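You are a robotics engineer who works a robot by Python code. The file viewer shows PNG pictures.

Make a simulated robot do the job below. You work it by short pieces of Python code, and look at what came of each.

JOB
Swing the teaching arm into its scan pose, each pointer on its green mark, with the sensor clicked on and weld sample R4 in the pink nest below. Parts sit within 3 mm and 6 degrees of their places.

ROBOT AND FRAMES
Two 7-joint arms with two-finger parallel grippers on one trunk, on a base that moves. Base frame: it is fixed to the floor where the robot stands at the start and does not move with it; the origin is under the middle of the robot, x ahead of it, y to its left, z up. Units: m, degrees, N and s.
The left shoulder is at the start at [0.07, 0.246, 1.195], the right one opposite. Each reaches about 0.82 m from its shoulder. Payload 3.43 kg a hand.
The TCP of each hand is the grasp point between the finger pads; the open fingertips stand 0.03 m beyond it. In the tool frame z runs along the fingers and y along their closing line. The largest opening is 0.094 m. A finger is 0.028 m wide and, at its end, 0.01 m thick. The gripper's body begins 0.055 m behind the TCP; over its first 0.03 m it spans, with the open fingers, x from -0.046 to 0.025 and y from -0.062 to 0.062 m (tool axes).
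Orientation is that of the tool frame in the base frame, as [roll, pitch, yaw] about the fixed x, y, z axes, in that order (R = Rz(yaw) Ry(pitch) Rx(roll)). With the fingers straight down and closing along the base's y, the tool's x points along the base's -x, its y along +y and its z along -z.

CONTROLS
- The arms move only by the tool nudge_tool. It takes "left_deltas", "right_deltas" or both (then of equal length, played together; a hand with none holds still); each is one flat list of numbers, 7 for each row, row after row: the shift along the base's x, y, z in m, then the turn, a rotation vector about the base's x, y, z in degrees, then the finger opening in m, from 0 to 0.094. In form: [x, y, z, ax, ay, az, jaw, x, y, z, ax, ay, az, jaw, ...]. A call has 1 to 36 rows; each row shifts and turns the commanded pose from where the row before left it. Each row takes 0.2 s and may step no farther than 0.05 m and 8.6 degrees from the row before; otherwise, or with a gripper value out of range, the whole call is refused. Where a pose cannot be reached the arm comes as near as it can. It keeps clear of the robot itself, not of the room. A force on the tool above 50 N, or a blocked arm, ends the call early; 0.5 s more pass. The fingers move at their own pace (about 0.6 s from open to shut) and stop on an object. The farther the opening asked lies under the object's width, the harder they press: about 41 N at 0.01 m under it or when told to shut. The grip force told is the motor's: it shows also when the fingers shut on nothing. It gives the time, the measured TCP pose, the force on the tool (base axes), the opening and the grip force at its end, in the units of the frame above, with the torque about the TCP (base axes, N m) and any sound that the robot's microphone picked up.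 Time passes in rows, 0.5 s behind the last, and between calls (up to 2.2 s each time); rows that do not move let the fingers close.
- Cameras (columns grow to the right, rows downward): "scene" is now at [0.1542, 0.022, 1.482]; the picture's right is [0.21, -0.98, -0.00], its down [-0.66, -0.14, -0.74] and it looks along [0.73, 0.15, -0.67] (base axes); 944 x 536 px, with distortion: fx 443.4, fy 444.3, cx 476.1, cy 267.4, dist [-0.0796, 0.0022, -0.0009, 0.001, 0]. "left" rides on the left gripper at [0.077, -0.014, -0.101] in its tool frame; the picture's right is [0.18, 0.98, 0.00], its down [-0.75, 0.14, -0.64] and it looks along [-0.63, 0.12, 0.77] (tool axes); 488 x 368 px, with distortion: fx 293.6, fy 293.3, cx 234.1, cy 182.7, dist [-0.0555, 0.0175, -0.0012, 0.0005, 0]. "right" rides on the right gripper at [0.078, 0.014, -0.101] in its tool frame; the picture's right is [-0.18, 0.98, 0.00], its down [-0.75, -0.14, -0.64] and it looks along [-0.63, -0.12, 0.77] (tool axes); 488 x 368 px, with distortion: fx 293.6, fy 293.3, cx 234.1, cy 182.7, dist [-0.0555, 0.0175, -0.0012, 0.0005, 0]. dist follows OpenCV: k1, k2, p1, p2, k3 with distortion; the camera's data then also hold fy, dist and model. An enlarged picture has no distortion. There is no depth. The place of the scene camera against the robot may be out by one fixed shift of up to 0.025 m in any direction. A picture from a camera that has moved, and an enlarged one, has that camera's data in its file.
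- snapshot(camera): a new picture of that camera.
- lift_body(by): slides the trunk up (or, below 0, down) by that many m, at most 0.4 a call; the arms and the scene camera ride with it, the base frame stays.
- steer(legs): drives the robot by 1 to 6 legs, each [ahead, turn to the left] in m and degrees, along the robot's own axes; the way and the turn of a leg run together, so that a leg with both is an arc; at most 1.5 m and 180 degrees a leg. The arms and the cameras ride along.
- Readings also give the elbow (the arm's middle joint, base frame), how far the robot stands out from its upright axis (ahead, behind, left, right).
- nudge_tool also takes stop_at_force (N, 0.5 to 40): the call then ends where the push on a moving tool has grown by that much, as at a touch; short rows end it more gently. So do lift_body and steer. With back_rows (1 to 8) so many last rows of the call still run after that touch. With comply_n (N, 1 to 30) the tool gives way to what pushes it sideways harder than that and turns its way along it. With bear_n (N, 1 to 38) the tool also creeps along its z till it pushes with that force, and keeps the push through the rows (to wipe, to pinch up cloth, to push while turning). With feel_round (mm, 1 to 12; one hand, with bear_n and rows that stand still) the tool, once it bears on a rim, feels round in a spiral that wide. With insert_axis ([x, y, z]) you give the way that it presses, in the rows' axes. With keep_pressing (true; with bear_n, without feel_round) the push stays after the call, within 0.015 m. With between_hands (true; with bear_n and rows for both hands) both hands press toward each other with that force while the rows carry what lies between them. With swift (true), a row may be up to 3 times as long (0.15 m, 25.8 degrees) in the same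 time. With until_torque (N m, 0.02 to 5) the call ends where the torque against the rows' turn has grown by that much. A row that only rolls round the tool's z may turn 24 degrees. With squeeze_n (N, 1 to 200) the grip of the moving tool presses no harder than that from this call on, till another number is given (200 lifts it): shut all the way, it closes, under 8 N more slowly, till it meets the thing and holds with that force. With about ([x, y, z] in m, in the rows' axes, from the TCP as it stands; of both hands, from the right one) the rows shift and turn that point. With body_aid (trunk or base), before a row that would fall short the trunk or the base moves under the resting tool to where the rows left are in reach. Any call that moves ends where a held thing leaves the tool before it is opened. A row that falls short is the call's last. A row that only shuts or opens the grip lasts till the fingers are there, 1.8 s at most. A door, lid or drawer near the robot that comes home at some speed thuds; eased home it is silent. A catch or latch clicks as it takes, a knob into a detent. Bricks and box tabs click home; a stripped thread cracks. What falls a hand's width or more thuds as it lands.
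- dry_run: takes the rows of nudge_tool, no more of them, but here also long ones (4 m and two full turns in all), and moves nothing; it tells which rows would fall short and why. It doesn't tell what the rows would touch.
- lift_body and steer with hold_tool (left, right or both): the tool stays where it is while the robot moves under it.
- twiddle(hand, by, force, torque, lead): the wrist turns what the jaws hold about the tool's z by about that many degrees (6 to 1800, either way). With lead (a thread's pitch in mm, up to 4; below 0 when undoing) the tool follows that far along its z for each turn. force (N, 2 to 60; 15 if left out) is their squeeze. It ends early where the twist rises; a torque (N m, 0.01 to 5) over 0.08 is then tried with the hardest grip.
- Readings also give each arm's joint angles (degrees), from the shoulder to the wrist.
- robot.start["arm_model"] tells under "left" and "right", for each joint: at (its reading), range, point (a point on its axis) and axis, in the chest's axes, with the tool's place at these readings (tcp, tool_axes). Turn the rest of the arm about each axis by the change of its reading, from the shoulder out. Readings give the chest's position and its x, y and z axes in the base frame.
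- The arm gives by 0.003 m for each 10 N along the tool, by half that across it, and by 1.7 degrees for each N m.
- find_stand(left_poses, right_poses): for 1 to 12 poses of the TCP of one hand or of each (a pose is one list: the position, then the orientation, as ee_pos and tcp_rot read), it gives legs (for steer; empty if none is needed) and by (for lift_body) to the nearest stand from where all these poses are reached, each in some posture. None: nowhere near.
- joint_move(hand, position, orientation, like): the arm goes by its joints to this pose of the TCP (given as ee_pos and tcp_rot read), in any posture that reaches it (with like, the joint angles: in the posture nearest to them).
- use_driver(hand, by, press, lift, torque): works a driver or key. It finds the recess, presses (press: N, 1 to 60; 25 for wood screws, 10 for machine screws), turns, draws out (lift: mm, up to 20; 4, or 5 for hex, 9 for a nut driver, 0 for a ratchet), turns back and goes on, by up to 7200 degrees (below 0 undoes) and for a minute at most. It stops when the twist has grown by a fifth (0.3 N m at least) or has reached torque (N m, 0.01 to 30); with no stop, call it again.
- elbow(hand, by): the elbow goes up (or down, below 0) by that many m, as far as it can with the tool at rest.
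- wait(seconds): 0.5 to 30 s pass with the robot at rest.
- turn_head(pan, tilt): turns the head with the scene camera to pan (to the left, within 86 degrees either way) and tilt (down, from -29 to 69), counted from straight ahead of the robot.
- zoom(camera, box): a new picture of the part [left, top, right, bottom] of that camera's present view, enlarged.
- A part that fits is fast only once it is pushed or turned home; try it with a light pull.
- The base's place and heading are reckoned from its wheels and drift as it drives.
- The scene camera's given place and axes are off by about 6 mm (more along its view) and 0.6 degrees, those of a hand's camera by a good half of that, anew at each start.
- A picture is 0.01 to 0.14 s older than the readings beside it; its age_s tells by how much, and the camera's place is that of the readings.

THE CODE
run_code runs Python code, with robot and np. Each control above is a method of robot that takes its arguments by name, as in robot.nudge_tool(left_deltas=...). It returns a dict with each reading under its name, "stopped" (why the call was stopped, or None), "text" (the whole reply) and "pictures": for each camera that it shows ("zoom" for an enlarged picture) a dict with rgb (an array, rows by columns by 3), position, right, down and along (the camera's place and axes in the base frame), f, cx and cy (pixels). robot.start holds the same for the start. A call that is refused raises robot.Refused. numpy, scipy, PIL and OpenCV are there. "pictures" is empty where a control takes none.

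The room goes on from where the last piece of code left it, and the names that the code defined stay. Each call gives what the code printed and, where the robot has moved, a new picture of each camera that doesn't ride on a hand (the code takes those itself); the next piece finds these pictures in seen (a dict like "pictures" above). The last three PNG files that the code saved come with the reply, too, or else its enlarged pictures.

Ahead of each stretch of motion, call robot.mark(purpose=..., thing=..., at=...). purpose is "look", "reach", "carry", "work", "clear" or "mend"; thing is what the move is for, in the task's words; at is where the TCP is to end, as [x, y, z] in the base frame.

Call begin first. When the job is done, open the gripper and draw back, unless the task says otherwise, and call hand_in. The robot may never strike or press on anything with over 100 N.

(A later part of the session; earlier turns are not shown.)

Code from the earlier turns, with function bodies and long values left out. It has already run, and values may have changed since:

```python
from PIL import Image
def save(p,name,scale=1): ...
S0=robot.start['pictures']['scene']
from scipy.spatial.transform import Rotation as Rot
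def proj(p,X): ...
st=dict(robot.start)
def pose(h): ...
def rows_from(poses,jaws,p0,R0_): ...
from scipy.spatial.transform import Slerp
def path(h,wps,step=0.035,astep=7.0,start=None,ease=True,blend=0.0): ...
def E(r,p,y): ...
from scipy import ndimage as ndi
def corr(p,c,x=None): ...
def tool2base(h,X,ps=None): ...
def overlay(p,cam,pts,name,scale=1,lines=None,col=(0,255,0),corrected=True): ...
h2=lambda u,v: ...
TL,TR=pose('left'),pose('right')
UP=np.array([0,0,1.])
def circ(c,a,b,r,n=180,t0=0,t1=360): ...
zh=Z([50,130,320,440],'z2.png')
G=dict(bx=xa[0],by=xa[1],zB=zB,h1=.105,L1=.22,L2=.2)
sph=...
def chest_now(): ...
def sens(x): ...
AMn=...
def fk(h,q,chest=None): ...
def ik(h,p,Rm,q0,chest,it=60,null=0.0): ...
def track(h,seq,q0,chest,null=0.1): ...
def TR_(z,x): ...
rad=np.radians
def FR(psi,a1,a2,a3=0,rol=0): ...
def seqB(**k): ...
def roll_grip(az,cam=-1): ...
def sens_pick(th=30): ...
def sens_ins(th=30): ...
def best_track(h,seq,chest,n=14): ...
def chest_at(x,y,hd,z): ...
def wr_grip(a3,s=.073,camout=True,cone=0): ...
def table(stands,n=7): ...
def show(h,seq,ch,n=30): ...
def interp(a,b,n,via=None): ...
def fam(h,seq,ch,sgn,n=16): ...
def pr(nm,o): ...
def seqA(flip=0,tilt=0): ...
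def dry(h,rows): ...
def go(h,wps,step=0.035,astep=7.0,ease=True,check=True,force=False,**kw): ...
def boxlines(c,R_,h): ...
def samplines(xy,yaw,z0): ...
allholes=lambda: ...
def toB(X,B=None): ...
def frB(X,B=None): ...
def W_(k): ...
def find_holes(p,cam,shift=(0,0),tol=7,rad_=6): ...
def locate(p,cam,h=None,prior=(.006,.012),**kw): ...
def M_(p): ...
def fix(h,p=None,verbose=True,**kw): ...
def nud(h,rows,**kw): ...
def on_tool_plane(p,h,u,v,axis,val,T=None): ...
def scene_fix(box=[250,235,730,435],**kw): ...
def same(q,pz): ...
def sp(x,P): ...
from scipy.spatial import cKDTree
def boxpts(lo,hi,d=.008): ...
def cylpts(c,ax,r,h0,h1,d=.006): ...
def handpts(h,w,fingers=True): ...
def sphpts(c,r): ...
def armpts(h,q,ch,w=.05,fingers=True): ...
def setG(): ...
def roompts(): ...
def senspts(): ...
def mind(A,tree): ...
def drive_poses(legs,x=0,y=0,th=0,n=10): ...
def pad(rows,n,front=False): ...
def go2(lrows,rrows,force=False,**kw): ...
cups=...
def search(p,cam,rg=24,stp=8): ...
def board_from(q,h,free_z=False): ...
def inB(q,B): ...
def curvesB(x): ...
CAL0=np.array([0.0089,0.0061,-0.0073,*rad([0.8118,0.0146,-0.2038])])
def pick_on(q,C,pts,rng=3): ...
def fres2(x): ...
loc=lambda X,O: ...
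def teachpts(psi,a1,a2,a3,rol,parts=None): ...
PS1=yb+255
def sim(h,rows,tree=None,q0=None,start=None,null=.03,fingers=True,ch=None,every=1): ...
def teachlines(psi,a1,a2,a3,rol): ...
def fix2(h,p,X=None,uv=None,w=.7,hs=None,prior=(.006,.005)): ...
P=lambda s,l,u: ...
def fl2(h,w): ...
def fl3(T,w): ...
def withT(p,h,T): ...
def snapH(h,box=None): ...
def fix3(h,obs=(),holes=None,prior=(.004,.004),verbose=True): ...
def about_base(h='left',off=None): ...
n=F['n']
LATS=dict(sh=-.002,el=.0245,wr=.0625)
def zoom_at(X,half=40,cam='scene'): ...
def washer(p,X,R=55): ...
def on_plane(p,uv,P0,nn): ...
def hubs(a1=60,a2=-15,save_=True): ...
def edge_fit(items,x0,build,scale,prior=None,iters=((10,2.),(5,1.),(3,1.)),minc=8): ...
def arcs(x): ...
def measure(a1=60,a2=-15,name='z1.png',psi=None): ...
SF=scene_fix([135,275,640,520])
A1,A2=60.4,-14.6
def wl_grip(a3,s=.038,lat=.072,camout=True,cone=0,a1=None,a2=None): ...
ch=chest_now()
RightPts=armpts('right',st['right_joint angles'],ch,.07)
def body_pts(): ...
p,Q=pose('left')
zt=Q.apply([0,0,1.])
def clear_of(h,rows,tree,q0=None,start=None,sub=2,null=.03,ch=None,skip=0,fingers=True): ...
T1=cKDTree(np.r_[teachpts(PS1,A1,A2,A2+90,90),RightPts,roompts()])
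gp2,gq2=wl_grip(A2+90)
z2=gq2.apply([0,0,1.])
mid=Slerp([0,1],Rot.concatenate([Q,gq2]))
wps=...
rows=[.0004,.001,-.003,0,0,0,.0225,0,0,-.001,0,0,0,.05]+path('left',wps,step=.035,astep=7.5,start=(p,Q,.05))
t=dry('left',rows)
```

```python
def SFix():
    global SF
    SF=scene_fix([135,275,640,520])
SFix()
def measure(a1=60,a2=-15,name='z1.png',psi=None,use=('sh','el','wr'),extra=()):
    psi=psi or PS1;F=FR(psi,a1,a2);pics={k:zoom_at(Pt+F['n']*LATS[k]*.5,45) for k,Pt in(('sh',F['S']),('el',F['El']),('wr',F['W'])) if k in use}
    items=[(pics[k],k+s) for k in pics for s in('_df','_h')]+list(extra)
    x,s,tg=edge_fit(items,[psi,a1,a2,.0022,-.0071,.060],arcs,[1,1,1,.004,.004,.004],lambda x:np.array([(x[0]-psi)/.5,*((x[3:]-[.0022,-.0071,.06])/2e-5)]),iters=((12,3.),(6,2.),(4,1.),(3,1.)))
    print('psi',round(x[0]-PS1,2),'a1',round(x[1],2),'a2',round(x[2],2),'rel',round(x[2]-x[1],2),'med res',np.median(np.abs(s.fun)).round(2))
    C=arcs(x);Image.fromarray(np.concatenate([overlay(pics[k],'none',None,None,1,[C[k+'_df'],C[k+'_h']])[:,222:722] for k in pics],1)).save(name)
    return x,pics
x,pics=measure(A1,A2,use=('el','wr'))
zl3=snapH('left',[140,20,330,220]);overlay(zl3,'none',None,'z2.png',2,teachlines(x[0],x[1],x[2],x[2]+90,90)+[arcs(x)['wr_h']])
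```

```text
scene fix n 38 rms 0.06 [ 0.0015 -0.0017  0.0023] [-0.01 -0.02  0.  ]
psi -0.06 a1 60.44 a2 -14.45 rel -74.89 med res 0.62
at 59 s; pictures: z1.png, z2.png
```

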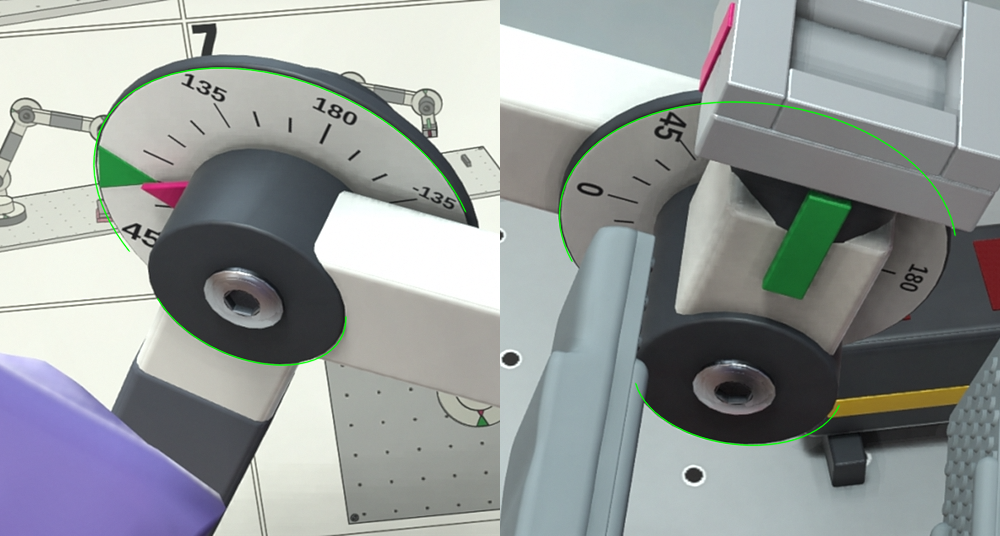

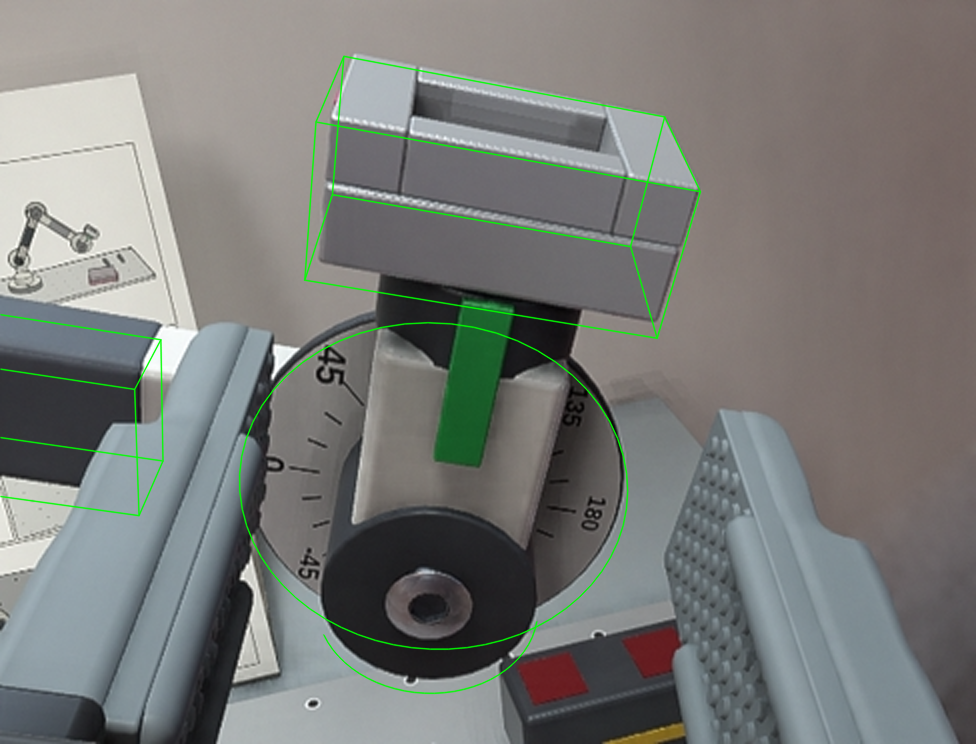

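```python
A1,A2=60.44,-14.45
F=FR(PS1,A1,A2,A2+90,90)
def fix_edges(h,p,curves,prior=(.004,.004),iters=((18,3.),(8,2.),(4,1.)),name=None):
    t,Q=pose(h);p0=withT(p,h,(t,Q))
    def build(x):
        # move the world by the inverse of the tool's correction
        Ri=Rot.from_rotvec(x[3:]).inv();return {k:t+Ri.apply(c-t-x[:3]) for k,c in enumerate(curves)}
    x,s,tg=edge_fit([(p0,k) for k in range(len(curves))],np.zeros(6),build,.01,lambda x:np.r_[x[:3]/prior[0],x[3:]/prior[1]]*1.0,iters=iters)
    print('true-read',x[:3].round(4),np.degrees(x[3:]).round(2),'med',np.median(np.abs(s.fun)).round(2))
    if name: overlay(p0,'none',None,name,2,list(build(x).values()))
    return t+x[:3],Rot.from_rotvec(x[3:])*Q
hubc=circ(F['W']+F['n']*.060,F['e'],UP,.02,60,180,360);hubt=circ(F['W']+F['n']*.060,F['e'],UP,.0195,20,40,110)
dl=F['W']+F['n']*(.0001+.0213+.0022)
cv=[hubc,hubt,circ(dl,F['e'],UP,.04,25,-50,40),circ(dl,F['e'],UP,.04,15,110,150),circ(dl,F['e'],UP,.04,10,190,215)]
Tt=fix_edges('left',zl3,cv,prior=(.004,.003),name='z1.png')
print((Tt[0]-F['W'])@np.stack([F['d3'],F['p3'],F['n']],1))
q_=withT(zl3,'left',Tt)
for uv in[(333,117),(697,188),(320,259),(655,320),(411,117),(625,172),(418,69),(606,105)]:
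    X=on_plane(q_,h2(*uv),F['W']+F['n']*.062,F['n']);Y=on_plane(q_,h2(*uv),F['W']+F['d3']*.0815,F['d3']);print(uv,((X-F['W'])@np.stack([F['d3'],F['p3'],F['n']],1)).round(4),((Y-F['W'])@np.stack([F['d3'],F['p3'],F['n']],1)).round(4))
```

```text
true-read [-0.002   0.0018 -0.0022] [-0.01 -0.19 -1.24] med 0.4
[ 0.0413 -0.0016  0.1087]
(333, 117) [0.0797 0.0241 0.062 ] [0.0815 0.0237 0.0688]
(697, 188) [ 0.0788 -0.0264  0.062 ] [ 0.0815 -0.0237  0.0719]
(320, 259) [0.0603 0.0243 0.062 ] [0.0815 0.0209 0.1154]
(655, 320) [ 0.0591 -0.0258  0.062 ] [ 0.0815 -0.011   0.1174]
(411, 117) [0.0814 0.0139 0.062 ] [0.0815 0.0139 0.0624]
(625, 172) [ 0.0792 -0.0159  0.062 ] [ 0.0815 -0.0142  0.0704]
(418, 69) [0.0873 0.0138 0.062 ] [0.0815 0.0136 0.0355]
(606, 105) [ 0.0871 -0.0113  0.062 ] [ 0.0815 -0.0156  0.0365]
at 59 s; pictures: z1.png
```

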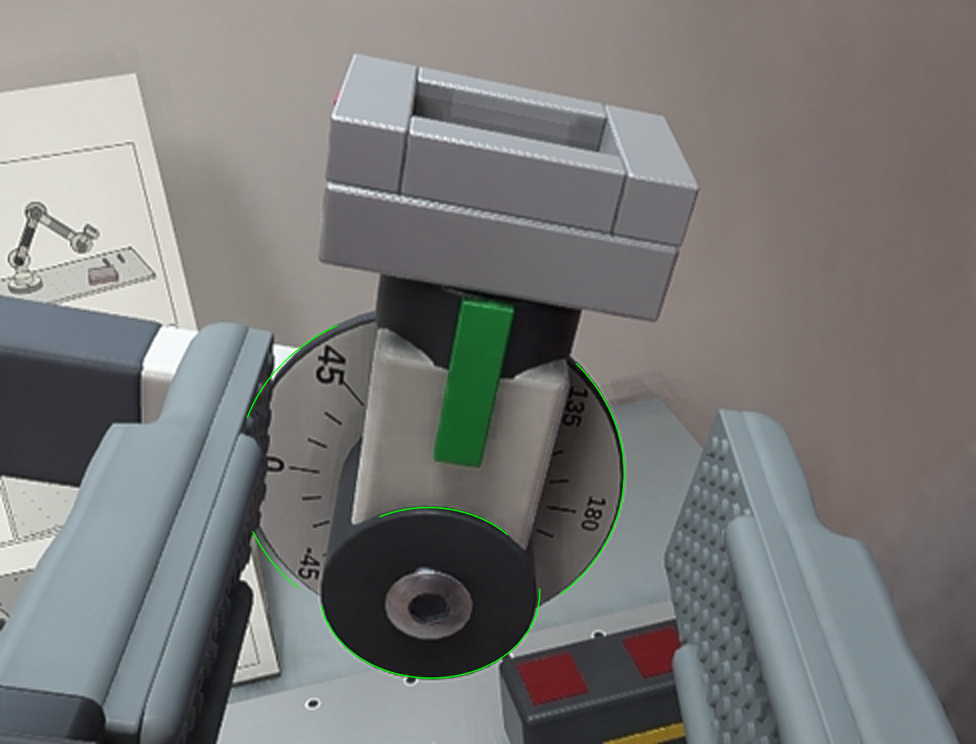

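```python
offL=np.array([-.0015,.0018,-.002])
gp2,gq2=wl_grip(A2+90)
rows=path('left',[(gp2-offL+F['n']*.015,gq2,.055),(gp2-offL,gq2,.052)],step=.016)+[0,0,0,0,0,0,.048,0,0,0,0,0,0,0]
t=dry('left',rows);print(t)
if 'short' not in t:
    r=nud('left',rows);print(gp2-offL,np.degrees((pose('left')[1]*gq2.inv()).as_rotvec()))
    zl3=snapH('left',[120,0,350,240]);overlay(zl3,'none',None,'z2.png',2,teachlines(PS1,A1,A2,A2+90,90)+[hubc])
    SFix();save(zoom_at(F['W']+F['n']*.05+F['d3']*.03,55),'z1.png')
```

```text
every row is in reach
stopped: None t 62.2
left pos [0.5466, -0.2043, 1.1541] rot [-89.5, -75.6, -98.2] F [1.3, 0.7, -1.7] T [-0.04, 0.04, -0.01] w 0.0333 g 41.5 q [130.1, -6.5, 54.0, 128.3, -12.8, 122.9, 86.7] elb [0.4119, 0.0251, 1.4134]
[ 0.546  -0.2053  1.1542] [-0.0666 -0.1165 -0.1415]
scene fix n 41 rms 0.06 [ 0.0015 -0.0018  0.0023] [-0.01 -0.02  0.  ]
at 62 s; pictures: scene, z2.png, z1.png
```

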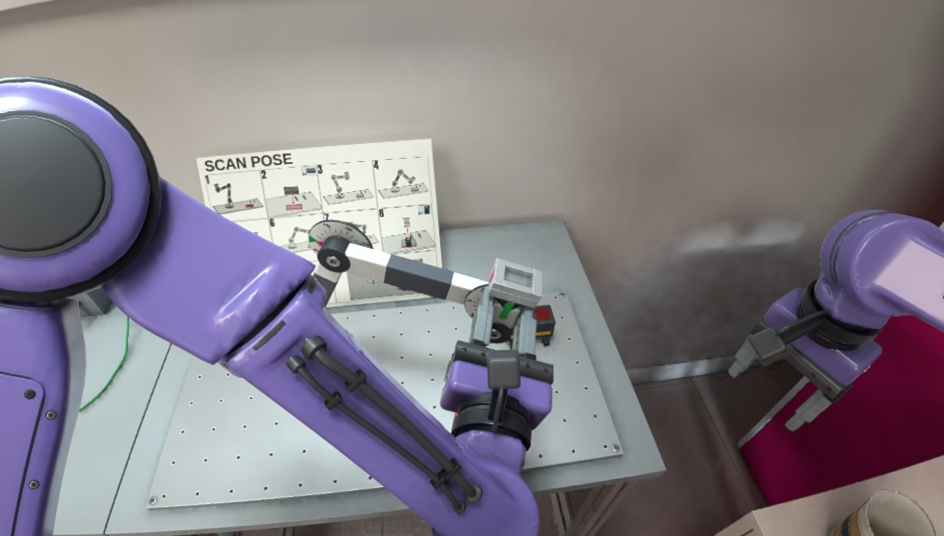

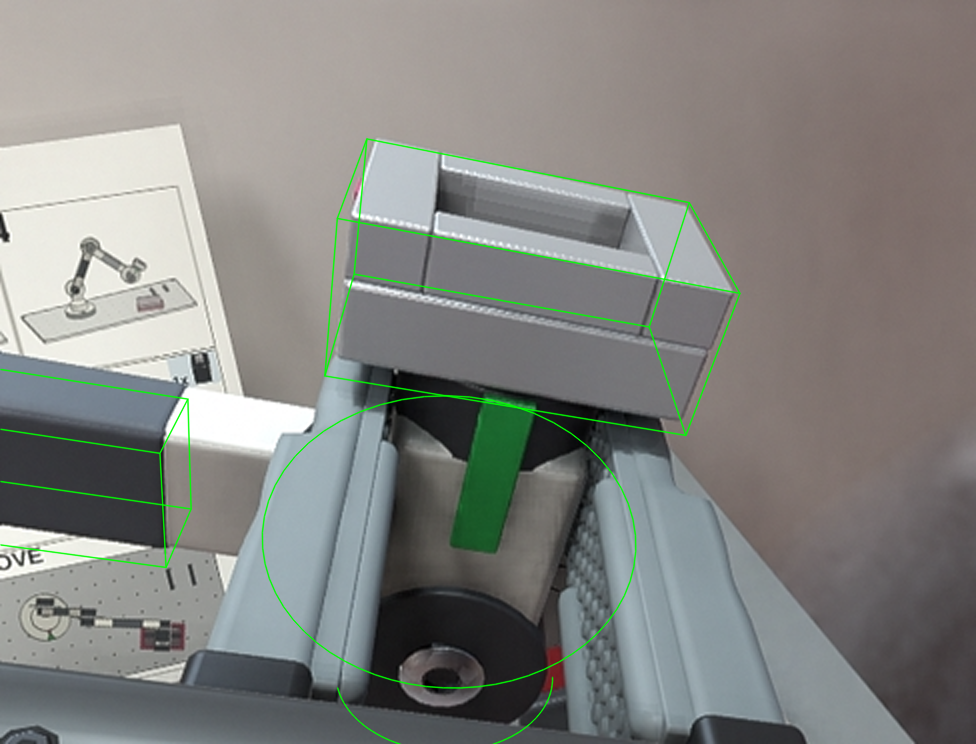

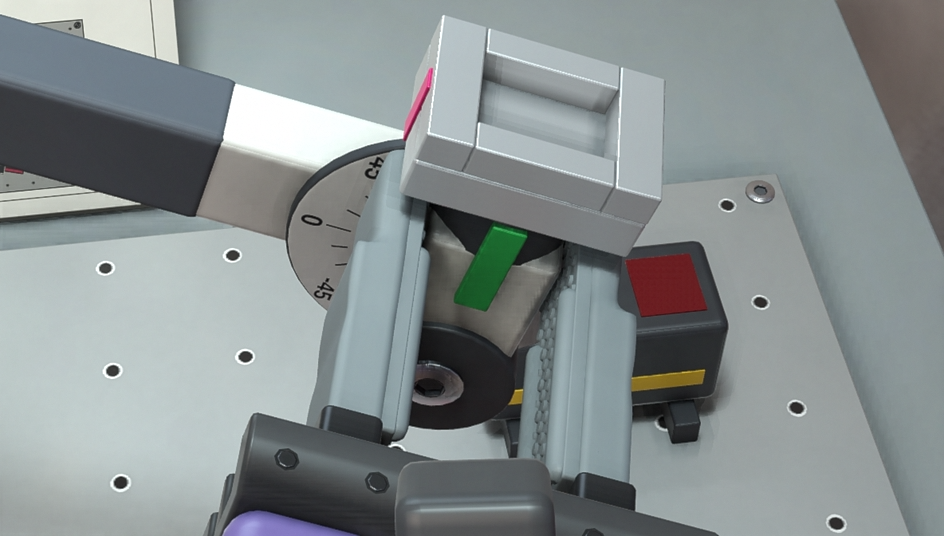

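```python
def arc_rows(h,center,axis,angles,off,jaw=0.,start=None,drift=None):
    t,Q=start or pose(h);tt=t+off;cum=np.cumsum(angles)
    ps=[(center+Rot.from_rotvec(axis*rad(a)).apply(tt-center)-off+(0 if drift is None else np.array(drift)*a/cum[-1]),Rot.from_rotvec(axis*rad(a))*Q) for a in cum]
    return rows_from(ps,[jaw]*len(ps),t,Q)
ang=-np.array([2,4]+[6.8]*22+[5.4,4]);print(ang.sum())
rows=arc_rows('left',F['W'],F['n'],ang,offL)
t=dry('left',rows);print(t)
if 'short' not in t:
    robot.mark(purpose='work',thing='teaching arm wrist joint',at=list(wl_grip(-90)[0]))
    r=nud('left',rows);print(wl_grip(A2-75)[0]-offL,np.degrees((pose('left')[1]*wl_grip(A2-75)[1].inv()).as_rotvec()))
    SFix();x,pics=measure(A1,A2,use=('el','wr'))
    zl3=snapH('left');overlay(zl3,'none',None,'z2.png',2,teachlines(PS1,A1,A2,A2-75,90))
```

```text
-165.0
every row is in reach
stopped: None t 67.9
left pos [0.546, -0.1973, 1.0774] rot [-125.7, 88.8, -133.1] F [-1.5, -0.8, -6.1] T [-0.2, 0.3, 0.27] w 0.0337 g 41.4 q [121.4, -15.0, 44.9, 123.6, -19.0, 128.2, -72.7] elb [0.4303, -0.0124, 1.3692]
>> heard: click, click, click, click
[ 0.5472 -0.1962  1.0794] [-0.3296  0.7496  0.1709]
scene fix n 46 rms 0.07 [ 0.0015 -0.0018  0.0022] [-0.01 -0.02  0.01]
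psi -0.25 a1 60.18 a2 -14.4 rel -74.58 med res 0.46
at 68 s; pictures: scene, z1.png, z2.png
```

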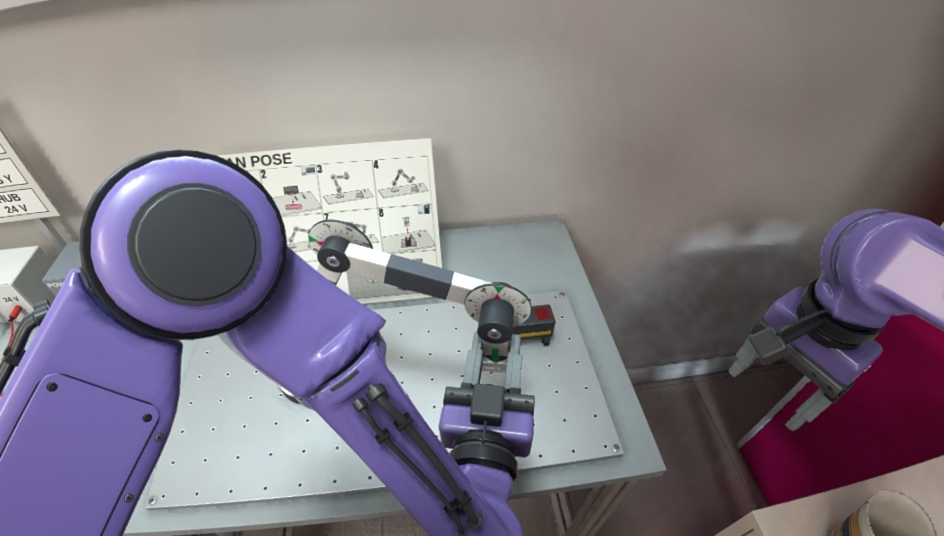

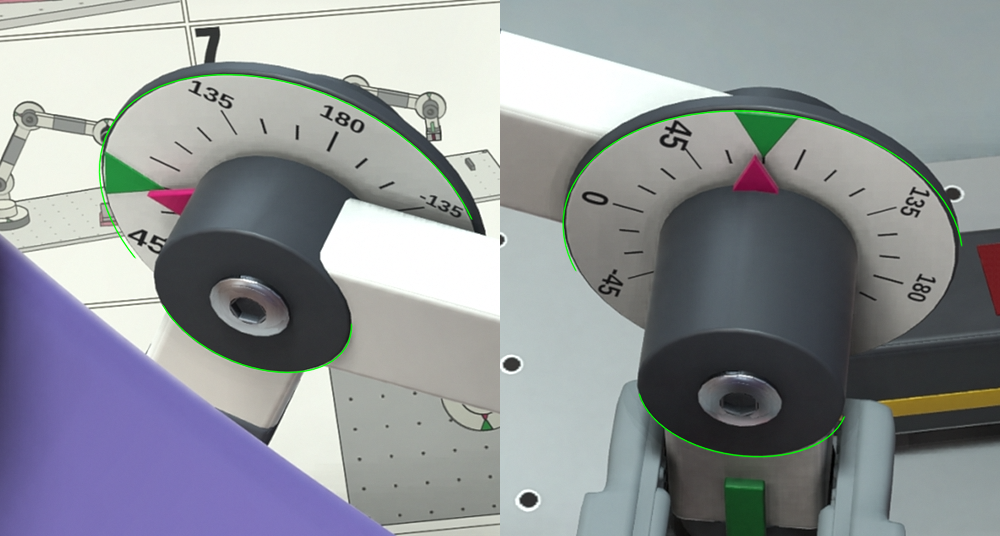

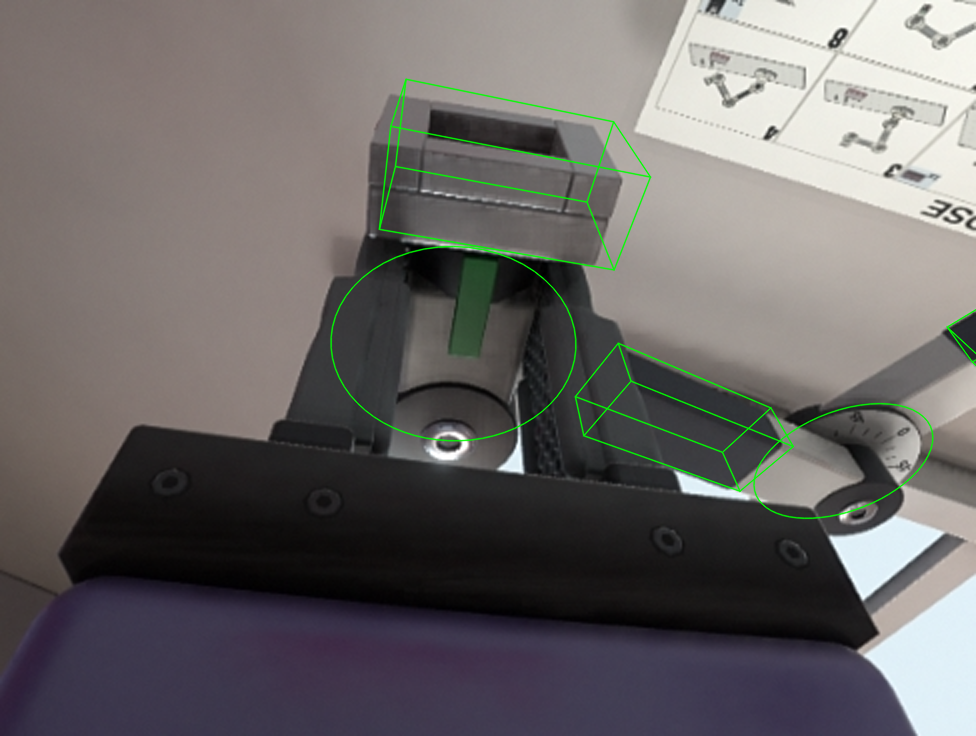

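```python
def blob(p,kind,X,R=40):
    rgb=p['rgb'].astype(float);r,g,b=rgb[...,0],rgb[...,1],rgb[...,2]
    m=((r>g*1.7+10)&(r>b*1.15)) if kind=='red' else ((g>r*1.35+5)&(g>b*1.15))
    u,v=proj(p,X)[0];lab,k=ndi.label(m);best=None
    for i in range(1,k+1):
        yy,xx=np.nonzero(lab==i)
        if len(xx)<40: continue
        d=np.hypot(xx-u,yy-v).min()
        if d<R and(best is None or d<best[0]): best=(d,xx,yy)
    return None if best is None else np.stack(best[1:],1).astype(float)
def dial_angles(p,k,psi,a1,a2,gdir,hp=.002):
    F=FR(psi,a1,a2);Pt=[F['S'],F['El'],F['W']][k];l=-.0531+k*.0266+.0213+.0022;out=[]
    for kind,rr,dl_ in(('green',.035,0),('red',.024,hp)):
        O=Pt+F['n']*(l+dl_);b=blob(p,kind,O+F['d'](rad(gdir))*rr)
        if b is None: out.append(None);continue
        Y=np.array([on_plane(p,uv,O,F['n'])-O for uv in b[::3]]);e_,z_=Y@F['e'],Y[:,2];rad_=np.hypot(e_,z_);an=np.degrees(np.arctan2(z_,e_));an=(an-gdir+180)%360-180+gdir
        out.append((round(an.mean(),2),round(rad_.min(),4),round(rad_.max(),4)))
    return out
print(dial_angles(pics['wr'],2,x[0],x[1],x[2],90),dial_angles(pics['el'],1,x[0],x[1],x[2],165))
zl4=snapH('left',[150,20,340,240]);save(zl4,'z1.png',2)
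```

```text
[(np.float64(90.85), np.float64(0.0274), np.float64(0.0403)), (np.float64(94.34), np.float64(0.0193), np.float64(0.0294))] [(np.float64(164.36), np.float64(0.027), np.float64(0.0394)), (np.float64(163.56), np.float64(0.0203), np.float64(0.0291))]
at 68 s; pictures: z1.png
```

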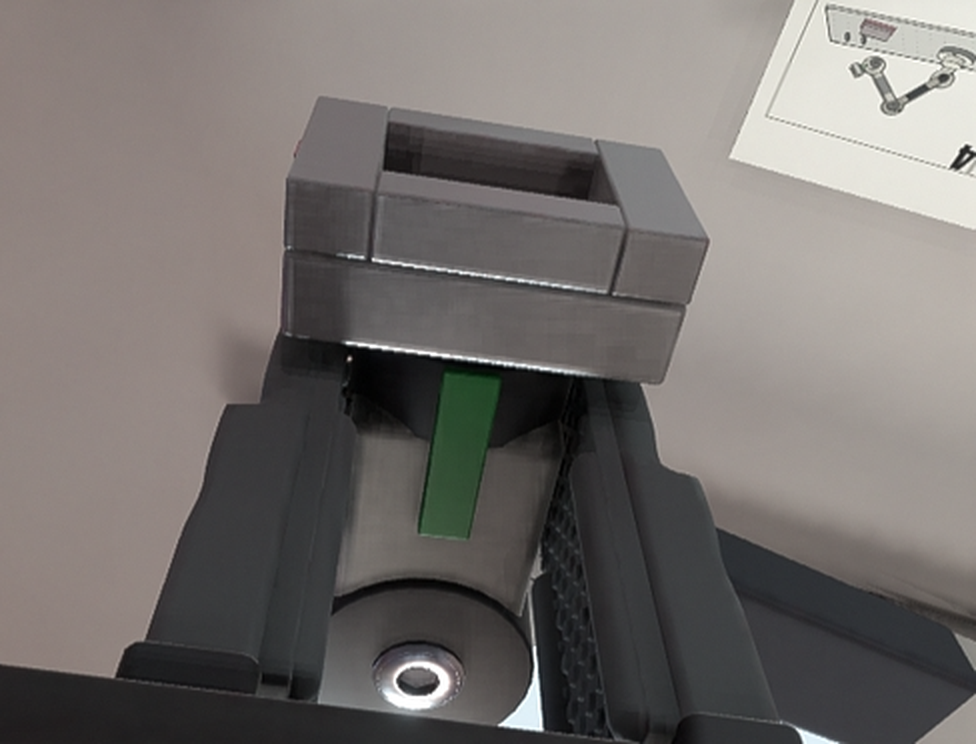

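```python
F=FR(PS1,60.2,-14.4,-90)
rows=arc_rows('left',F['W'],F['n'],[-1.7,-1.6],offL,drift=[0,0,-.001])
r=nud('left',rows)
SFix();x,pics=measure(A1,A2,use=('el','wr'));print(dial_angles(pics['wr'],2,x[0],x[1],x[2],90))
```

```text
stopped: None t 68.7
left pos [0.5469, -0.1941, 1.0785] rot [109.0, 88.0, 101.5] F [0.9, 1.5, -2.4] T [-0.32, 0.47, -0.02] w 0.0337 g 40.9 q [120.3, -13.7, 45.1, 123.8, -21.3, 129.5, -77.5] elb [0.4346, -0.0074, 1.3616]
>> heard: click
scene fix n 46 rms 0.07 [ 0.0014 -0.0019  0.0024] [-0.02 -0.02  0.  ]
psi -0.19 a1 60.24 a2 -14.47 rel -74.7 med res 0.45
[(np.float64(90.49), np.float64(0.0279), np.float64(0.0401)), (np.float64(91.05), np.float64(0.0192), np.float64(0.0295))]
at 69 s; pictures: scene, z1.png
```

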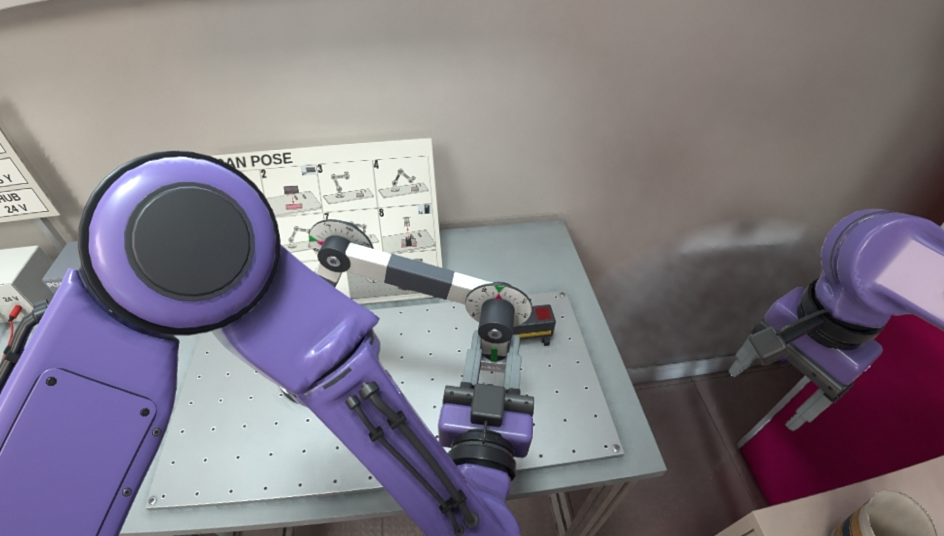

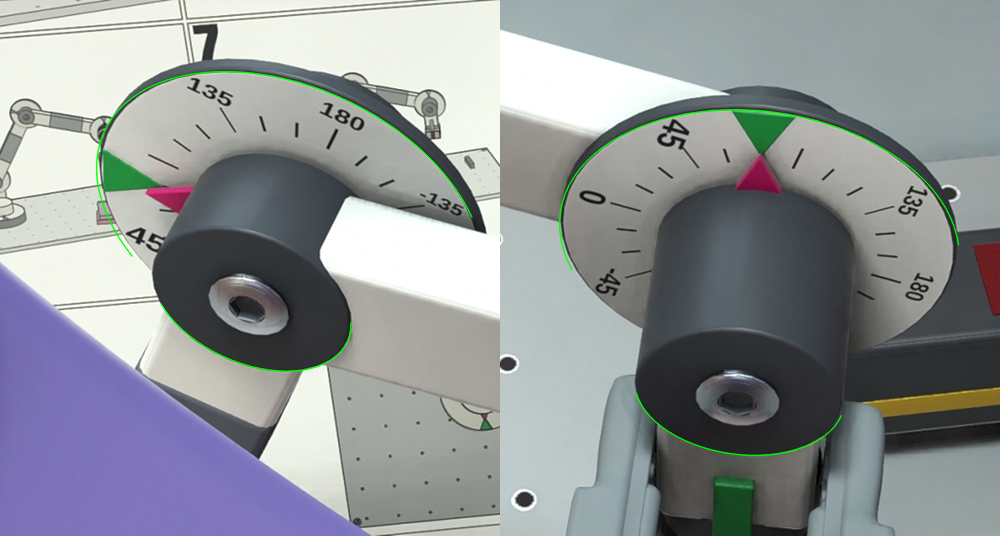

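```python
A1,A2,A3=60.25,-14.5,-89.0
F=FR(PS1,A1,A2,A3);FLC=F['W']+F['n']*G['lat3']+F['d3']*.071
def roll_grip(az,tilt=0,r=.038):
    u=np.array([np.cos(rad(az)),np.sin(rad(az)),0]);z=-u*np.cos(rad(tilt))-UP*np.sin(rad(tilt))
    return FLC+u*.018-z*(r-.018),TR_(z,UP)
pR,QR=pose('right')
T2=cKDTree(np.r_[teachpts(PS1,A1,A2,A3,90),roompts(),senspts()])
for tilt in(0,15,30):
    g,gq_=roll_grip(PS1,tilt);z_=gq_.apply([0,0,1.])
    wps=[(g-z_*.10,gq_,.06),(g-z_*.04,gq_,.06),(g,gq_,.056)];rows=path('right',wps);print('tilt',tilt,len(rows)//7)
    q,ps_=clear_of('right',rows,T2)
    az=np.linspace(PS1,PS1-90,14)[1:];sq=[roll_grip(a,tilt) for a in az];e_=sq[-1];sq+=[(e_[0]-e_[1].apply([0,0,.02*k]),e_[1]) for k in(1,2)]
    r2=rows_from(sq,[.04]*len(sq),g,gq_)
    clear_of('right',r2,cKDTree(np.r_[teachpts(PS1,A1,A2,A3,90,['flange']),roompts()]),q,ps_)
    print(dry('right',rows_from([w[:2] for w in wps]+sq,[.05]*(3+len(sq)),pR,QR)))
```

```text
tilt 0 18
 clear mm [211, 207, 201, 193, 184, 171, 159, 147, 136, 125, 115, 106, 97, 88, 68, 35, 10, 10] margin 2 err 0.0 q [ 92  56  53 108  49 -49  48]
 clear mm [3, 2, 2, 2, 2, 3, 4, 2, 2, 2, 2, 1, 3, 4, 22] margin 7 err 0.0 q [  18   22  101  126  149 -113  -69]
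right hand would fall short: row 14, 15, 16, 17, 18 (row 14: the arm would meet the other arm; short by 0.006 m and 8.0 degrees; the last pose is in reach with the trunk moved by -0.25 m; with body_aid the robot looks for a place from which the rows are in reach)
tilt 15 16
 clear mm [210, 206, 202, 189, 173, 158, 143, 129, 115, 102, 89, 76, 57, 33, 10, 10] margin 2 err 0.0 q [101  58  53 114  23 -33  67]
 clear mm [3, 2, 1, 1, 2, 1, 1, 1, 2, 1, 2, 2, 3, 4, 18] margin 3 err 0.0 q [ 10  15 112 132 -95 114  21]
right hand would fall short: row 13, 14, 15, 16, 17, 18 (row 13: the arm would meet the other arm; short by 0.002 m and 3.0 degrees; the last pose is in reach with the trunk moved by -0.2 m; with body_aid the robot looks for a place from which the rows are in reach)
tilt 30 14
 clear mm [208, 200, 192, 175, 155, 136, 117, 99, 81, 63, 42, 23, 10, 10] margin 2 err 0.0 q [112  55  49 117  -9 -27 102]
 clear mm [3, 1, 1, 2, 2, 2, 3, 2, 2, 2, 1, 2, 3, 4, 13] margin 2 err 0.0 q [119   6  60 135  11 117 101]
right hand would fall short: row 14, 15, 16, 17, 18 (row 14: the arm would meet the other arm; short by 0.003 m and 6.0 degrees; the last pose is in reach with the trunk moved by -0.15 m; with body_aid the robot looks for a place from which the rows are in reach)
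at 69 s; pictures: scene
```

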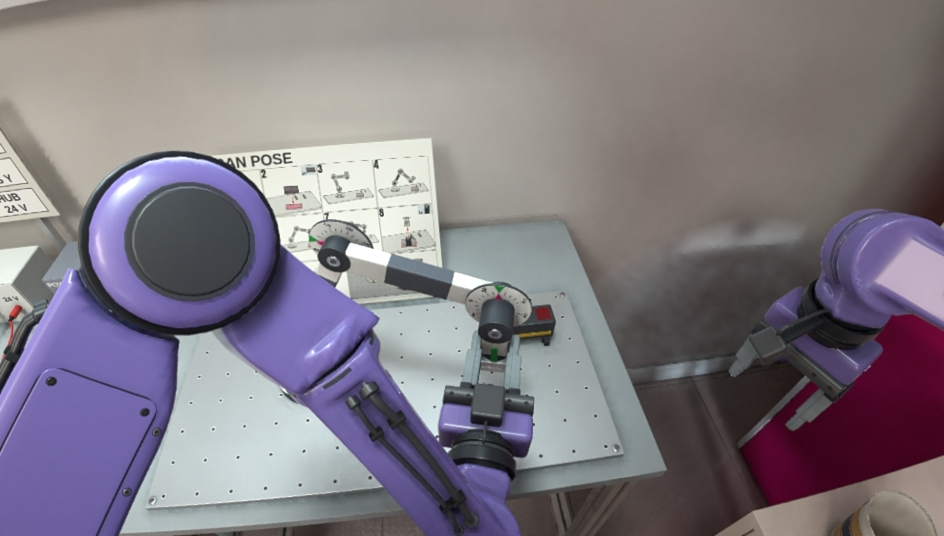

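```python
def sphere_outline(p,c,r):
    d=c-p['position'];D=np.linalg.norm(d);d/=D;a=np.cross(d,UP);a/=np.linalg.norm(a);return circ(c-d*r*r/D,a,np.cross(d,a),r*np.sqrt(1-r*r/D/D),60)
def cambox(h,T,hw=.016,d0=-.028,d1=.002,sh=(0,0)):
    sg=-1 if h=='left' else 1;al=np.array([-.63,-.12*sg,.77]);al/=np.linalg.norm(al);rt=np.array([-.18*sg,.98,0]);rt/=np.linalg.norm(rt);dn=np.cross(al,rt)
    c=np.array([.0775,.014*sg,-.101])+al*(d0+d1)/2+rt*sh[0]+dn*sh[1]
    return boxlines(tool2base(h,c,T),T[1]*Rot.from_matrix(np.stack([rt,dn,al],1)),[hw,hw,(d1-d0)/2])
c_=corr(zh,'scene',CAL0);wc=tool2base('left',[0,0,-.19],TL)
overlay(c_,'none',None,'z1.png',1,[sphere_outline(c_,wc,r) for r in(.04,.05,.06)]+cambox('left',TL))
T0L=(np.array(robot.start['left_ee_pos']),E(*robot.start['left_tcp_rot']));c_=corr(S0,'scene',CAL0)
overlay(c_,'none',None,None,1);im=overlay(c_,'none',None,None,2,[sphere_outline(c_,tool2base('left',[0,0,-.19],T0L),r) for r in(.04,.05,.06)]+cambox('left',T0L));Image.fromarray(im[160:920,560:1100]).save('z2.png')
c_=SF(robot.zoom(camera='scene',box=[700,180,944,450])['pictures']['zoom'])
overlay(c_,'none',None,'z3.png',1.3,[sphere_outline(c_,tool2base('right',[0,0,-.19]),r) for r in(.04,.05,.06)]+cambox('right',pose('right')))
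```

```text
at 69 s; pictures: z1.png, z2.png, z3.png
```

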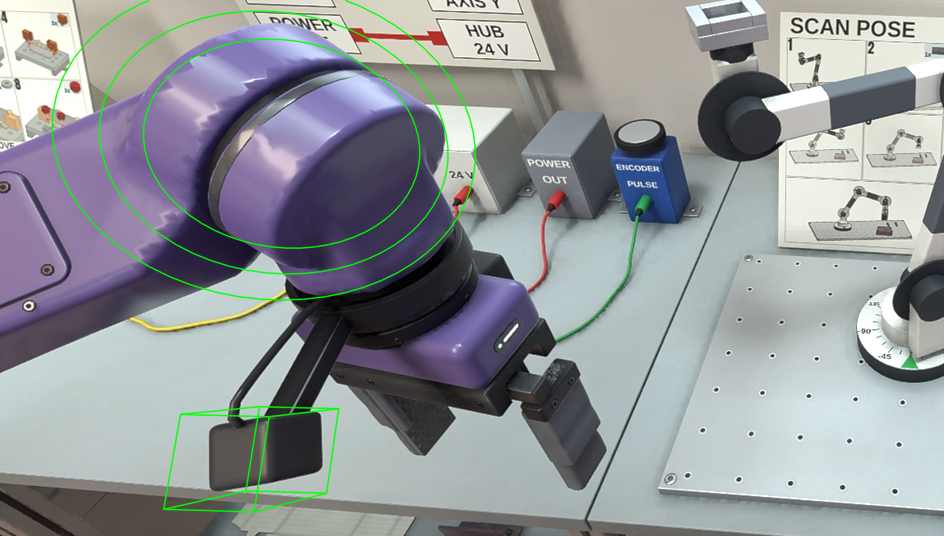

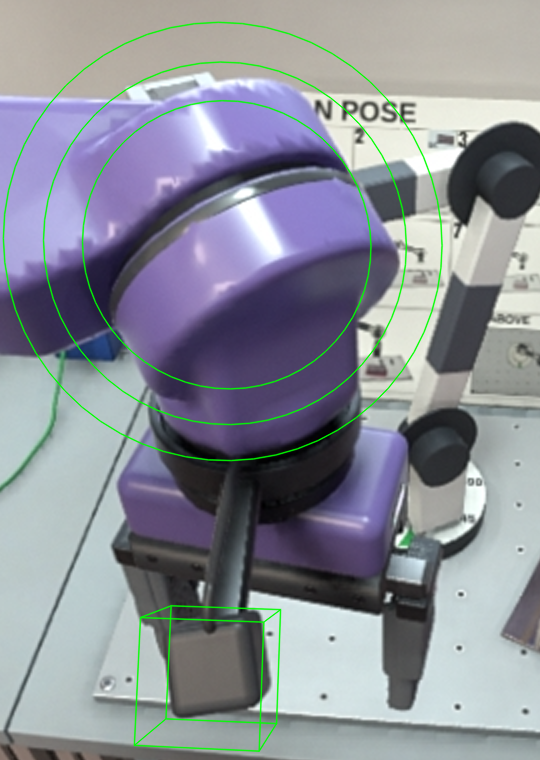

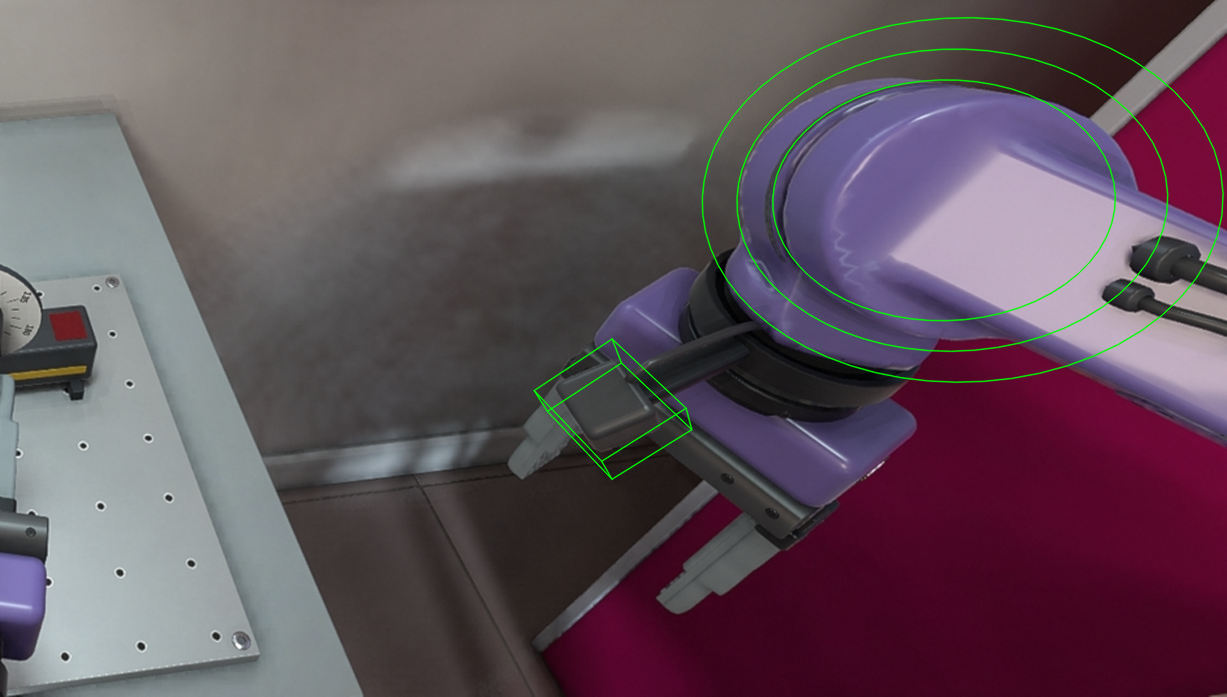

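```python
def handpts(h,w,fingers=True):
    sg=-1 if h=='left' else 1
    al=np.array([-.63,-.12*sg,.77]);rt=np.array([-.18*sg,.98,0]);dn=np.cross(al,rt)
    cam=np.array([.0775,.014*sg,-.101])+boxpts([-.0135,-.0135,-.024],[.0135,.0135,.002],.006)@np.stack([rt,dn,al])
    P=[boxpts([-.025,-.062,-.118],[.026,.062,-.055]),boxpts([-.047,-.025,-.122],[-.025,.025,-.072]),cylpts([0,0,0],[0,0,1],.043,-.16,-.118,.01),cam,boxpts([.03,-.008+.01*sg,-.145],[.09,.008+.01*sg,-.118])]
    if fingers:
        for s in(-1,1):
            P+=[boxpts([-.014,w/2,0.005],[.014,w/2+.012,.03],.005)*[1,s,1],boxpts([-.014,w/2-.002,-.055],[.014,w/2+.018,0.005],.005)*[1,s,1]]
    return np.concatenate(P)
def armpts(h,q,ch,w=.05,fingers=True):
    t,Rt,P,A=fk(h,q,ch);out=[handpts(h,w,fingers)@Rt.T+t,P[5]+sph*.052]
    for a,b,r0,r1 in[(P[1],P[3],.07,.07),(P[3],P[5],.062,.045)]:
        for u in np.linspace(0,1,9): out.append(sphpts(a+(b-a)*u,r0+(r1-r0)*u))
    out.append(sphpts(P[3],.08))
    return np.concatenate(out)
def ori(az,el,roll):
    """tool z at azimuth az, elevation el; roll 0 = camera on top"""
    z=np.array([np.cos(rad(az))*np.cos(rad(el)),np.sin(rad(az))*np.cos(rad(el)),np.sin(rad(el))]);return Rot.from_rotvec(z*rad(roll))*TR_(z,UP)
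from scipy.interpolate import PchipInterpolator
def spline_rows(keys,start,step=.035,astep=7.5,roll_rate=1.0,nmax=None):
    """keys: list of (pos,az,el,roll,jaw), the first is the present pose"""
    K=np.array([[*k[0],*k[1:]] for k in keys],float)
    c=[max(np.linalg.norm(K[i+1,:3]-K[i,:3])/step,np.linalg.norm(K[i+1,3:6]-K[i,3:6])/astep,.3) for i in range(len(K)-1)]
    s=np.r_[0,np.cumsum(c)];f=PchipInterpolator(s,K);u=np.linspace(0,s[-1],400);V=f(u);Rs=Rot.concatenate([ori(*v[3:6]) for v in V])
    dl=np.maximum(np.linalg.norm(np.diff(V[:,:3],axis=0),axis=1)/step,np.degrees((Rs[1:]*Rs[:-1].inv()).magnitude())/astep)+1e-6;L=np.r_[0,np.cumsum(dl)]
    n_=int(np.ceil(L[-1]+1));w=np.ones(n_);w[0]=w[-1]=.5;tt=np.interp(np.cumsum(w)/w.sum()*L[-1],L,u);V=f(tt)
    return rows_from([(v[:3],ori(*v[3:6])) for v in V],list(V[:,6]),*start)
sp_,sy_=W_('sens');AZS=sy_+90;AZI=PS1-270;TH=30
us=np.array([np.cos(rad(AZS)),np.sin(rad(AZS)),0]);PK=sp_+UP*(.010+.022+.006)-us*.016;zpk=ori(AZS,-TH,180).apply([0,0,1.])
FACE=F['W']+F['n']*G['lat3']+F['d3']*.0815;INS=FACE+F['n']*.016-UP*(.028+.016)
print(PK,FACE,INS)
qC2=np.array([18,22,101,126,149,-113,-69.]);e_=roll_grip(PS1-90);e_=(e_[0]+F['n']*.04,e_[1])
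Tall=cKDTree(np.r_[teachpts(PS1,A1,A2,A3,0),roompts(),senspts(),cups]);Tns=cKDTree(np.r_[teachpts(PS1,A1,A2,A3,0),roompts(),cups])
c0,Rc=chest_now()
for dz in(-.07,-.10,-.14):
  for sg in(1,-1):
    ch=(c0+[0,0,dz],Rc);print('dz',dz,'sg',sg)
    s0=(e_[0]+[0,0,dz],e_[1])
    keys=[(s0[0],AZI,0,0,.06),([.52,-.30,1.0],AZI+20,-5,sg*45,.06),([.64,-.36,1.0],AZI+65,-22,sg*140,.07),(PK-zpk*.075,AZS,-TH,sg*180,.07),(PK,AZS,-TH,sg*180,.065)]
    rows=spline_rows(keys,s0);q,ps_=clear_of('right',rows,Tall,qC2,s0,ch=ch,sub=1)
    keys=[(PK,AZS,-TH,sg*180,.046),(PK+[0,0,.04],AZS,-TH,sg*180,.046),([.66,-.32,1.02],AZI+65,-10,sg*135,.046),([.55,-.29,1.0],AZI+20,20,sg*45,.046),(INS+F['n']*.03-UP*.005,AZI,TH,0,.046),(INS,AZI,TH,0,.046)]
    rows=spline_rows(keys,ps_);q,ps_=clear_of('right',rows,Tns,q,ps_,ch=ch,sub=1);print('  elbow',fk('right',q,ch)[2][3])
```

```text
[ 0.7381 -0.2836  0.9073] [ 0.5732 -0.1998  1.0334] [ 0.5574 -0.1976  0.9894]
dz -0.07 sg 1
 clear mm [46, 35, 25, 19, 23, 14, 7, 17, 34, 49, 65, 74, 76, 77, 78, 77, 77, 77, 79, 81, 83, 72, 61, 50, 37, 24, 12, 9, 2] margin 0 err 0.048 q [ 82  24  68  41 144  86  49]
 clear mm [28, 62, 84, 89, 90, 91, 87, 84, 74, 65, 48, 29, 17, 18, 19, 19, 17, 17, 10, 9, 9, 11, 14, 21, 27, 24, 17, 7, 10, 14, 19, 20, 17] margin 0 err 0.001 q [ 16  21 111 107 110 -93 -58]
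  elbow [ 0.2669 -0.4864  0.9056]
dz -0.07 sg -1
 clear mm [49, 47, 45, 30, 18, 15, 22, 32, 46, 58, 62, 69, 69, 74, 80, 78, 77, 76, 76, 77, 55, 41, 31, 28, 18, 9, 8, 9, 20, 36, 1, 9, 3, 1, 2] margin 0 err 0.772 q [  28   58  122   88   80   67 -172]
 clear mm [1, 1, 0, 2, 1, 13, 12, 6, 3, 8, 13, 17, 13, 17, 18, 21, 21, 19, 16, 13, 10, 10, 14, 20, 32, 41, 32, 25, 23, 22, 20, 17] margin 0 err 0.682 q [  5  16 121 107  96 -80 -61]
  elbow [ 0.2214 -0.4637  0.8895]
dz -0.1 sg 1
 clear mm [45, 44, 39, 32, 26, 4, 3, 9, 7, 47, 59, 67, 76, 77, 78, 77, 77, 77, 79, 81, 83, 72, 61, 50, 37, 24, 12, 9, 2] margin 0 err 0.092 q [ 86  26  66  46 145  85  52]
 clear mm [28, 62, 84, 89, 90, 87, 78, 71, 63, 56, 40, 24, 8, 6, 8, 9, 9, 4, 7, 4, 6, 2, 10, 6, 19, 24, 17, 7, 10, 14, 19, 20, 17] margin 3 err 0.0 q [ 20  22 109 111 116 -95 -62]
  elbow [ 0.2853 -0.4934  0.8845]
dz -0.1 sg -1
 clear mm [47, 47, 47, 35, 19, 8, 4, 6, 4, 31, 56, 64, 71, 77, 80, 78, 77, 76, 76, 77, 69, 26, 14, 11, 4, 4, 6, 6, 9, 1, 2, 1, 12, 9, 2] margin 0 err 0.882 q [ 68  27 112  46 100  95  61]
 clear mm [28, 63, 70, 50, 35, 21, 16, 17, 17, 23, 28, 36, 38, 32, 18, 6, 7, 2, 15, 24, 40, 34, 23, 19, 13, 7, 6, 5, 3, 6, 10, 3] margin 0 err 0.175 q [-32 -23 147 112 164  41 132]
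  elbow [ 0.0645 -0.2801  0.9079]
dz -0.14 sg 1
 clear mm [20, 34, 39, 27, 9, 1, 11, 2, 4, 38, 49, 59, 65, 69, 31, 1, 1, 27, 17, 12, 11, 6, 7, 3, 22, 24, 12, 9, 2] margin 0 err 0.166 q [ 70  29 113  51  99  96  65]
 clear mm [28, 62, 45, 15, 5, 7, 2, 4, 5, 10, 9, 35, 49, 49, 48, 46, 44, 44, 40, 31, 22, 14, 7, 1, 6, 5, 6, 4, 10, 14, 19, 20, 17] margin 2 err 0.0 q [  49   26   87  117  150 -123  -51]
  elbow [ 0.3845 -0.5104  0.9221]
dz -0.14 sg -1
 clear mm [21, 33, 39, 18, 6, 2, 1, 5, 3, 17, 46, 51, 61, 66, 53, 8, 2, 1, 1, 26, 19, 5, 3, 5, 2, 3, 2, 3, 6, 1, 0, 55, 1, 0, 0] margin 0 err 0.89 q [ 66 -10  47   2 106 164 -16]
 clear mm [1, 1, 1, 0, 1, 1, 2, 1, 22, 49, 101, 22, 45, 28, 15, 7, 3, 4, 4, 3, 10, 22, 32, 14, 9, 12, 4, 2, 11, 25, 14, 16] margin 0 err 0.634 q [-33 -23 147 117 164  34 132]
  elbow [ 0.0601 -0.2801  0.8701]
at 69 s; pictures: none, as the robot has not moved
```

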